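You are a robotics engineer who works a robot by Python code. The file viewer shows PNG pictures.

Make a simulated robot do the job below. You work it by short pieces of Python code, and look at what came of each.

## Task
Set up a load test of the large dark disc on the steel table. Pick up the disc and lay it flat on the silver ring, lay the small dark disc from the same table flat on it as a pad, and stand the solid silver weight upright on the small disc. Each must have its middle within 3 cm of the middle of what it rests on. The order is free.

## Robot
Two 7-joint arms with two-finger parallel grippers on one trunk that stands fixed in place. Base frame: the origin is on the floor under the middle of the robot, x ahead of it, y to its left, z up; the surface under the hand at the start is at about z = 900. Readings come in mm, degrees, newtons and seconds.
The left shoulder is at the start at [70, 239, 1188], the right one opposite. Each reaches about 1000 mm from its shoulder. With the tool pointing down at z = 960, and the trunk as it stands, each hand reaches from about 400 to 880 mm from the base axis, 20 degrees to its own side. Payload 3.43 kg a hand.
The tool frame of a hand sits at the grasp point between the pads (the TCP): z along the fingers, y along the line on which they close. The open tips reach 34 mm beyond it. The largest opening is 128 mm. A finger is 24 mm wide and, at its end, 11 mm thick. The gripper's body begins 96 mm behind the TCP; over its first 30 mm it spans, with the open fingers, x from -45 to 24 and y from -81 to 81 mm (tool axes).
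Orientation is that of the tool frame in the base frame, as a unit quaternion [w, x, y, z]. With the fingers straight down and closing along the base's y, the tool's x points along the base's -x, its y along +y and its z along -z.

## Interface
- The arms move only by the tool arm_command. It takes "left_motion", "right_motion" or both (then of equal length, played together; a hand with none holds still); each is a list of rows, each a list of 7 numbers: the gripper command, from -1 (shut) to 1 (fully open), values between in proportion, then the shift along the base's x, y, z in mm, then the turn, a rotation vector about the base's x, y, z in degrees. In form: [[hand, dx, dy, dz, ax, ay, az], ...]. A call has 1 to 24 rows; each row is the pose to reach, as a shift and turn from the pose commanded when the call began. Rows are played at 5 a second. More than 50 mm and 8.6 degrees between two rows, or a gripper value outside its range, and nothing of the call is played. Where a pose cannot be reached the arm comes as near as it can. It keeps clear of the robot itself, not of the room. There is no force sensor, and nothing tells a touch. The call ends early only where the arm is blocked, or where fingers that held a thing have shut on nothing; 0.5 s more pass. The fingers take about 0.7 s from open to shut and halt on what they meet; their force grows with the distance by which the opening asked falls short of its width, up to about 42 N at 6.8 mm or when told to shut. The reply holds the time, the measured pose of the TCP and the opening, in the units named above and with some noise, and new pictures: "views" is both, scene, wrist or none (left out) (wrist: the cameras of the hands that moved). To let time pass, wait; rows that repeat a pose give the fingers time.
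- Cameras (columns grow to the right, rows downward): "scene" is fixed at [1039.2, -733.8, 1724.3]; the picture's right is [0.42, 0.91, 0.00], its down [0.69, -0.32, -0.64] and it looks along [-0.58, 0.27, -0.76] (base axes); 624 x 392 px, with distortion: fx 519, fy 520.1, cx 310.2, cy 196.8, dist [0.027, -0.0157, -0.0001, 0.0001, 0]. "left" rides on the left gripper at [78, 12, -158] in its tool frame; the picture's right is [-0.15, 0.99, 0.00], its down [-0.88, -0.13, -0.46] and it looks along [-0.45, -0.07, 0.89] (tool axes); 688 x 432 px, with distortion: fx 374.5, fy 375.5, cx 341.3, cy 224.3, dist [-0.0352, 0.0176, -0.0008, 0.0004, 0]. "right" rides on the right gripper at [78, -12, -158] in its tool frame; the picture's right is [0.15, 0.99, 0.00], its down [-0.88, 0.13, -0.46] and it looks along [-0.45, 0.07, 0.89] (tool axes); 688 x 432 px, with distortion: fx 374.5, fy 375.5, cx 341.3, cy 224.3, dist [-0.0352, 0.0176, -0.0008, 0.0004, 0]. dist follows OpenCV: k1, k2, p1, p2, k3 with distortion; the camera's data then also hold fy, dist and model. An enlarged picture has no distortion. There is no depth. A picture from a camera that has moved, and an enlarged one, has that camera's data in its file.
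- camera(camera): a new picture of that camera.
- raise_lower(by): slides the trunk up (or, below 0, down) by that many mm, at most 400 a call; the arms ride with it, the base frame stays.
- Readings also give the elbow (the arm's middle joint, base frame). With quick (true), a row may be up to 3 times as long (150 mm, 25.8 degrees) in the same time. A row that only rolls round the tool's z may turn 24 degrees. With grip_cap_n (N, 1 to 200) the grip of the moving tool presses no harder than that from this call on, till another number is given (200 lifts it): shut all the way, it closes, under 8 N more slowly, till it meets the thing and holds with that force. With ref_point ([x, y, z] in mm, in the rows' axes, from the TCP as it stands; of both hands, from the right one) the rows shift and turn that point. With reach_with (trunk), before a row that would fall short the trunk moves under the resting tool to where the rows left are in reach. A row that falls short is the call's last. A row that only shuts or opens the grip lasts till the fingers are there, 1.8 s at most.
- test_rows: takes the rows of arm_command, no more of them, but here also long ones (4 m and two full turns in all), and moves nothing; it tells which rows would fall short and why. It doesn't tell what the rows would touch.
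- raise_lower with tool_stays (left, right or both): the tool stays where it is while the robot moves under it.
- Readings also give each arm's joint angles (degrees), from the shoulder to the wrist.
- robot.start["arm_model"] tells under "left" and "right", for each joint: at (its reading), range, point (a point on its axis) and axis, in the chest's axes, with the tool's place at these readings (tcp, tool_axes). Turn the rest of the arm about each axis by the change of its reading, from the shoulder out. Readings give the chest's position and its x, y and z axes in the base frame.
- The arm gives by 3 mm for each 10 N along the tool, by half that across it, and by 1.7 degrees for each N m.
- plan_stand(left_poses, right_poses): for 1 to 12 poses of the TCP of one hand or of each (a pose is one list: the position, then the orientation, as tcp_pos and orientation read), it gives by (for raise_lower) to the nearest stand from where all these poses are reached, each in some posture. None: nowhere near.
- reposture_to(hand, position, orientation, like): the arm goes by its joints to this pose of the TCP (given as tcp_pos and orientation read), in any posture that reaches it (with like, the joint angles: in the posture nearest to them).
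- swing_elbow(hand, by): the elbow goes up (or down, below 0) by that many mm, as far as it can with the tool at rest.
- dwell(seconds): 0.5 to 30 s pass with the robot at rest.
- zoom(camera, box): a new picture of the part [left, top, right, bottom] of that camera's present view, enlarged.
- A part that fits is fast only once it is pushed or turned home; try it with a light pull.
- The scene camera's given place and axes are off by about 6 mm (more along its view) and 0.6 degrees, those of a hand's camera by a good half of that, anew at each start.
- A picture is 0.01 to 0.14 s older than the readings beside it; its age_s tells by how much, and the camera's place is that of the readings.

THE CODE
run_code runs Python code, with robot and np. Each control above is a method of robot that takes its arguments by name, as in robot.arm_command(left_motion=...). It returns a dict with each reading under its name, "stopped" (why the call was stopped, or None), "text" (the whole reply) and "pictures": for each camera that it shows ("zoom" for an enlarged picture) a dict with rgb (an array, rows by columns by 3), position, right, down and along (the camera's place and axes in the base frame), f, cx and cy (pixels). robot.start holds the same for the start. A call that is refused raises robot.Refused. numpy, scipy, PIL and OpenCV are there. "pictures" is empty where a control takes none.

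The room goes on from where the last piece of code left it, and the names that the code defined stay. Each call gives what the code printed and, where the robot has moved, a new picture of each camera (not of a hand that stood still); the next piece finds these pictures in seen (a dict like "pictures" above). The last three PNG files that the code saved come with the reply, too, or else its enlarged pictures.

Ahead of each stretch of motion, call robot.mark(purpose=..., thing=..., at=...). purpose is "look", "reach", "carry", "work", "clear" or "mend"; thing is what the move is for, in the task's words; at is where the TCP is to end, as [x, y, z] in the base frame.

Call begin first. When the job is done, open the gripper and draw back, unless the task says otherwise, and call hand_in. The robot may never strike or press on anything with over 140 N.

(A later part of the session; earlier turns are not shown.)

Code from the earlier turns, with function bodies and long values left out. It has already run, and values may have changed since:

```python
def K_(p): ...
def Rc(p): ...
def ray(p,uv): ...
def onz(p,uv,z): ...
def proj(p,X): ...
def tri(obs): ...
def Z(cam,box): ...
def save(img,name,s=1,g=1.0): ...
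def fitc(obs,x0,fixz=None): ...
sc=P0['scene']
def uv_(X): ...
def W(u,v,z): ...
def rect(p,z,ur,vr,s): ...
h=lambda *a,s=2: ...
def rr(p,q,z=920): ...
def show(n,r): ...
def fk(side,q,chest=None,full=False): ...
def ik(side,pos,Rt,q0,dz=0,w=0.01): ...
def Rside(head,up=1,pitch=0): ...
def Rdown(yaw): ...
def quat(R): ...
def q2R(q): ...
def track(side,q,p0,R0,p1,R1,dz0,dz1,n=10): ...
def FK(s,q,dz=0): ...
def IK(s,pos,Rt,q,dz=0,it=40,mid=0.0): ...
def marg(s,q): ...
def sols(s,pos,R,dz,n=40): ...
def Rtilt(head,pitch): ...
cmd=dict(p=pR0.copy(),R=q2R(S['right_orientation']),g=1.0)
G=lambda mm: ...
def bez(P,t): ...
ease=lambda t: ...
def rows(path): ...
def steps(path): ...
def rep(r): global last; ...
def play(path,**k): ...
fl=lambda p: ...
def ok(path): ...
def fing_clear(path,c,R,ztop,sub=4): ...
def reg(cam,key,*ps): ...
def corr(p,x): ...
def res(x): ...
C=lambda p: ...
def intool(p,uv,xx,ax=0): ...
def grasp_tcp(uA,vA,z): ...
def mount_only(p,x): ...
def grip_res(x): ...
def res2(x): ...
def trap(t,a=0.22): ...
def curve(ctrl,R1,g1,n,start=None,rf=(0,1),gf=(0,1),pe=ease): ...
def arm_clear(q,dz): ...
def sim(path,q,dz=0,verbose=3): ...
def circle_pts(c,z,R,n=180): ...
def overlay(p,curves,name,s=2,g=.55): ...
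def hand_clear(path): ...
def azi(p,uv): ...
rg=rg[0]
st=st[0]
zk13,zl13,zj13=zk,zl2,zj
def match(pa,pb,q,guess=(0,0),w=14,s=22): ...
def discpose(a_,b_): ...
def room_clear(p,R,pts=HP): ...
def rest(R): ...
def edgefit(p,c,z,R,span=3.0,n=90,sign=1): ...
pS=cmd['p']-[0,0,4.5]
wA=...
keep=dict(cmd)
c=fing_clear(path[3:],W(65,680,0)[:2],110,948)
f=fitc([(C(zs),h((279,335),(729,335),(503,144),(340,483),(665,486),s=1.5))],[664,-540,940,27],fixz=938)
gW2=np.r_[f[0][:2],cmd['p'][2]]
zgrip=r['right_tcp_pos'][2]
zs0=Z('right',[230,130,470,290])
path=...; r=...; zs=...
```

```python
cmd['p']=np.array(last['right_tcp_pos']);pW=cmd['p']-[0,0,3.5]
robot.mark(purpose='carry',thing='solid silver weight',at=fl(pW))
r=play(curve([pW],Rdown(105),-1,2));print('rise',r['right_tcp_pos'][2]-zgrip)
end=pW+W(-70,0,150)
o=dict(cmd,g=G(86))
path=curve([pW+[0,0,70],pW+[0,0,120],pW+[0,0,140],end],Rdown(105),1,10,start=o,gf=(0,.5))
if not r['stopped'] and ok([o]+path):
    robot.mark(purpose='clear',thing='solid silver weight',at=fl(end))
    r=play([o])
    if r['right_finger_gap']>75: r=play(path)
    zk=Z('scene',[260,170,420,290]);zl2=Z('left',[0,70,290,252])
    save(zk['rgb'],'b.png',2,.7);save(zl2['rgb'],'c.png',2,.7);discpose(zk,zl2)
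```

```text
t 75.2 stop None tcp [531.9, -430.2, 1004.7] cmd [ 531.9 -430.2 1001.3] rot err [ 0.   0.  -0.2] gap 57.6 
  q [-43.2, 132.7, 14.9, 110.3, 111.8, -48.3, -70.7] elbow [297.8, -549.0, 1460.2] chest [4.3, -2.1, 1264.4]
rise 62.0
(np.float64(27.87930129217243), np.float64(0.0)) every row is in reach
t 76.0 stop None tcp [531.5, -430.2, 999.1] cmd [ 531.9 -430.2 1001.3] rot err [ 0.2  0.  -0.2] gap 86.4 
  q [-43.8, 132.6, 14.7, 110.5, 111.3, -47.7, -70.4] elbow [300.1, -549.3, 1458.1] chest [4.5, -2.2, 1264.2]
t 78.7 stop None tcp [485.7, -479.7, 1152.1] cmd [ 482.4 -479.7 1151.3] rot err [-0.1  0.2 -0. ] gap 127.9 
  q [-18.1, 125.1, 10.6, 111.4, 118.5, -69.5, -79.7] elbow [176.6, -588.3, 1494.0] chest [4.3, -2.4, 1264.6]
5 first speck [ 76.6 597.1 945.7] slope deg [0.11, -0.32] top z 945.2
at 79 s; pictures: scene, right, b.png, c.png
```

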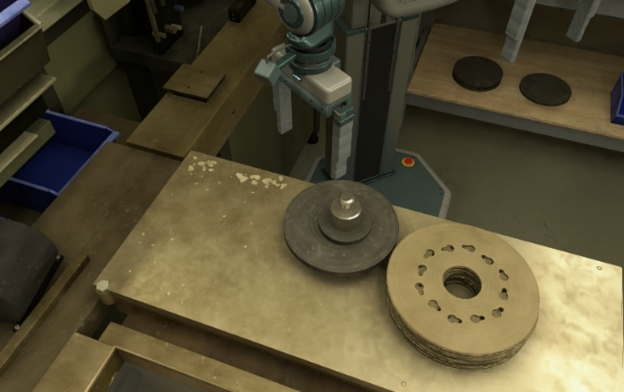

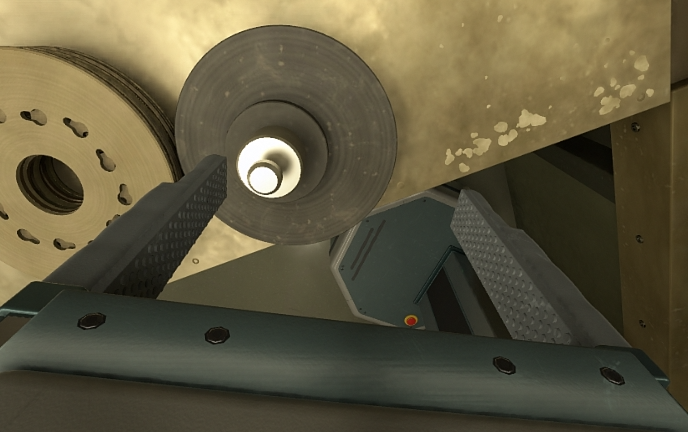

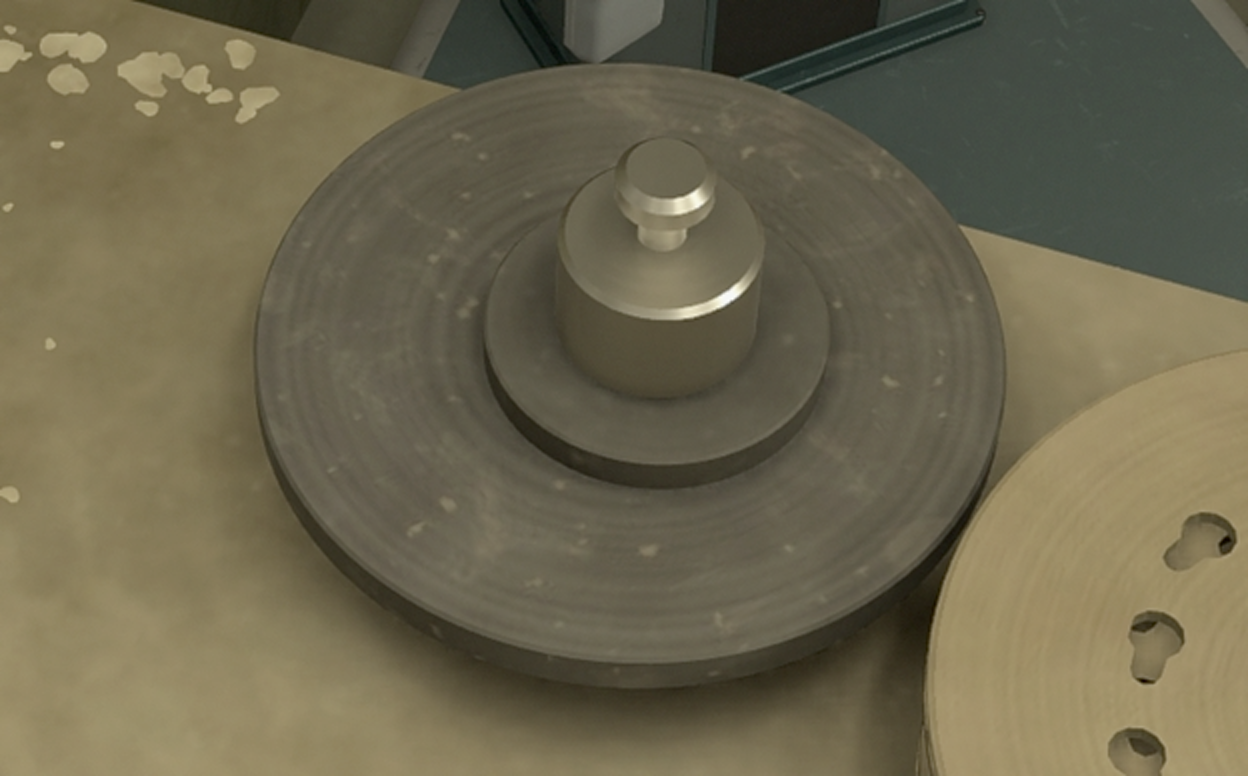

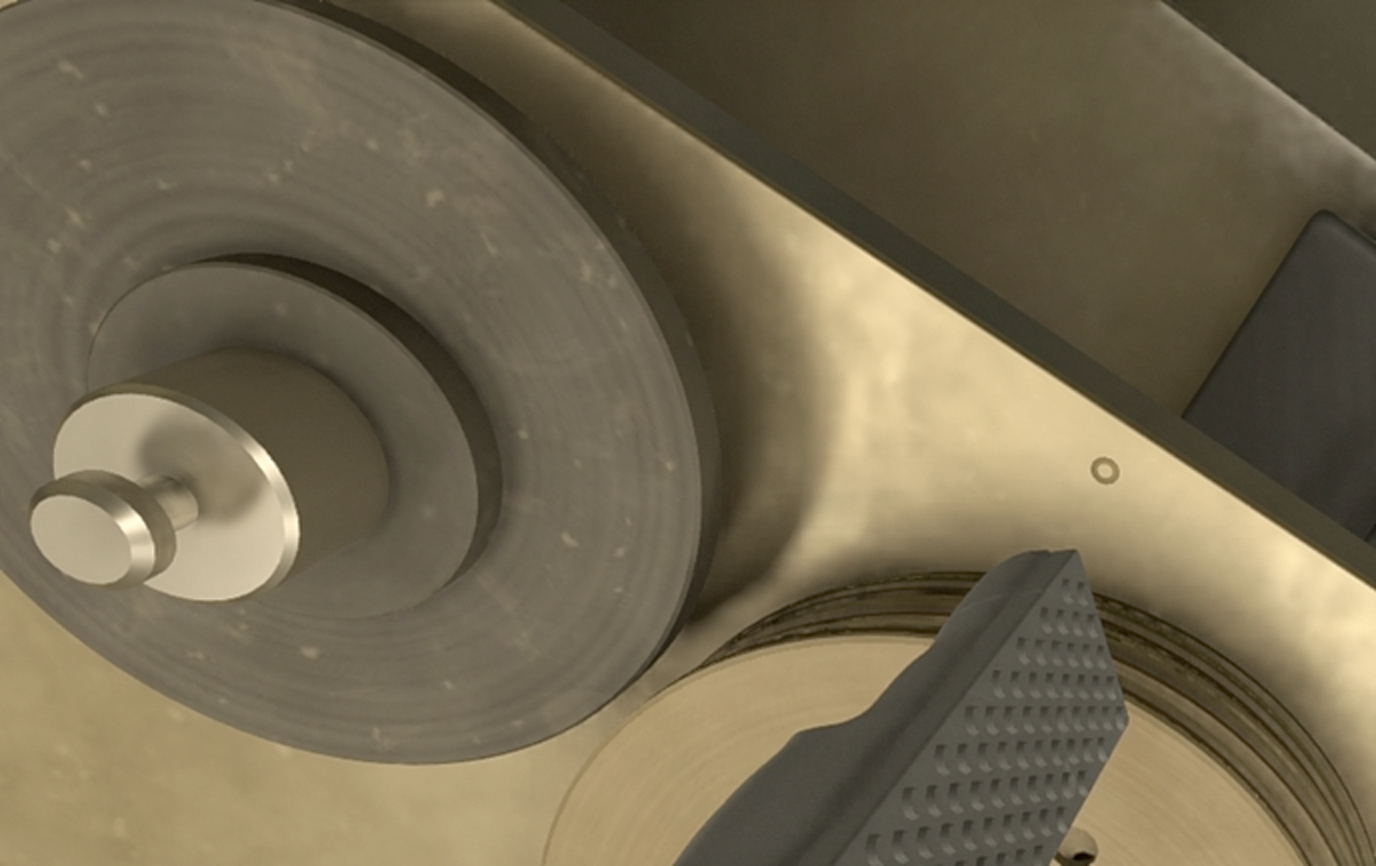

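```python
a,b=C(zk13),C(zl13)
B=fitc([(a,h((254,350),(1006,375),(620,63),(650,663),(340,163),(900,165))),(b,h((702,500),(415,764),(420,63),(600,230),(100,656)))],[525,-433,945,109])[0]
Sm=fitc([(a,h((485,325),(830,330),(660,464),(520,237))),(b,h((88,385),(478,495),(225,264),(350,619)))],[532,-430,957,49])[0]
Wt=fitc([(a,h((564,245),(759,245),(662,311))),(b,h((54,460),(285,535),(130,393),(210,601)))],[532,-430,997,27])[0]
print(B,Sm,Wt)
print('large-ring',np.hypot(*(B-rg)[:2]),'small-large',np.hypot(*(Sm-B)[:2]),'weight-small',np.hypot(*(Wt-Sm)[:2]),'gap to stack',np.hypot(*(B-st)[:2])-B[3]-st[3])
now=robot.camera(camera='scene')['pictures']['scene']['rgb']
save(np.hstack([sc['rgb'],now]),'a.png',1,.7)
```

```text
[ 524.6 -433.6  943.5  109.6] [ 531.6 -428.5  957.7   49.6] [ 531.4 -429.6  998.    27. ]
large-ring 18.48400406246971 small-large 8.613633552589373 weight-small 1.0854410384982167 gap to stack 6.209379883579643
at 79 s; pictures: a.png
```

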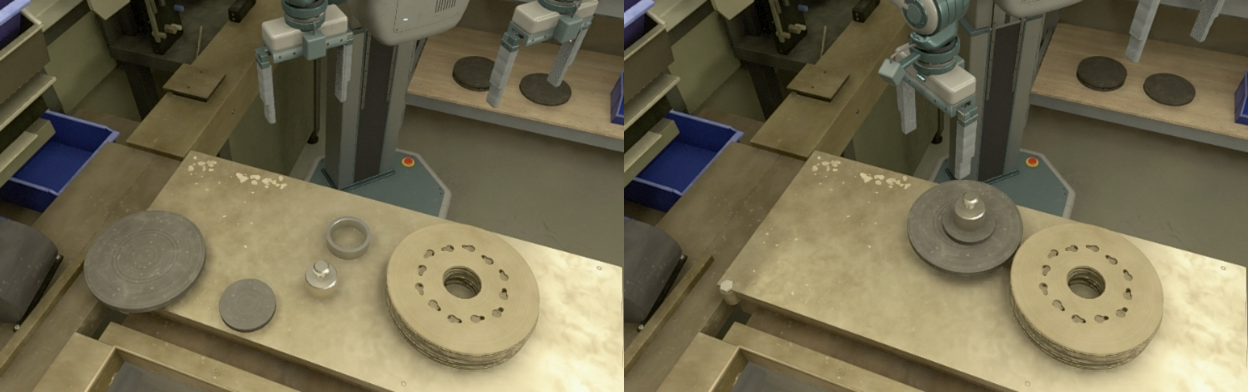

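Request:
hand_in()

```text
Handed in.
```

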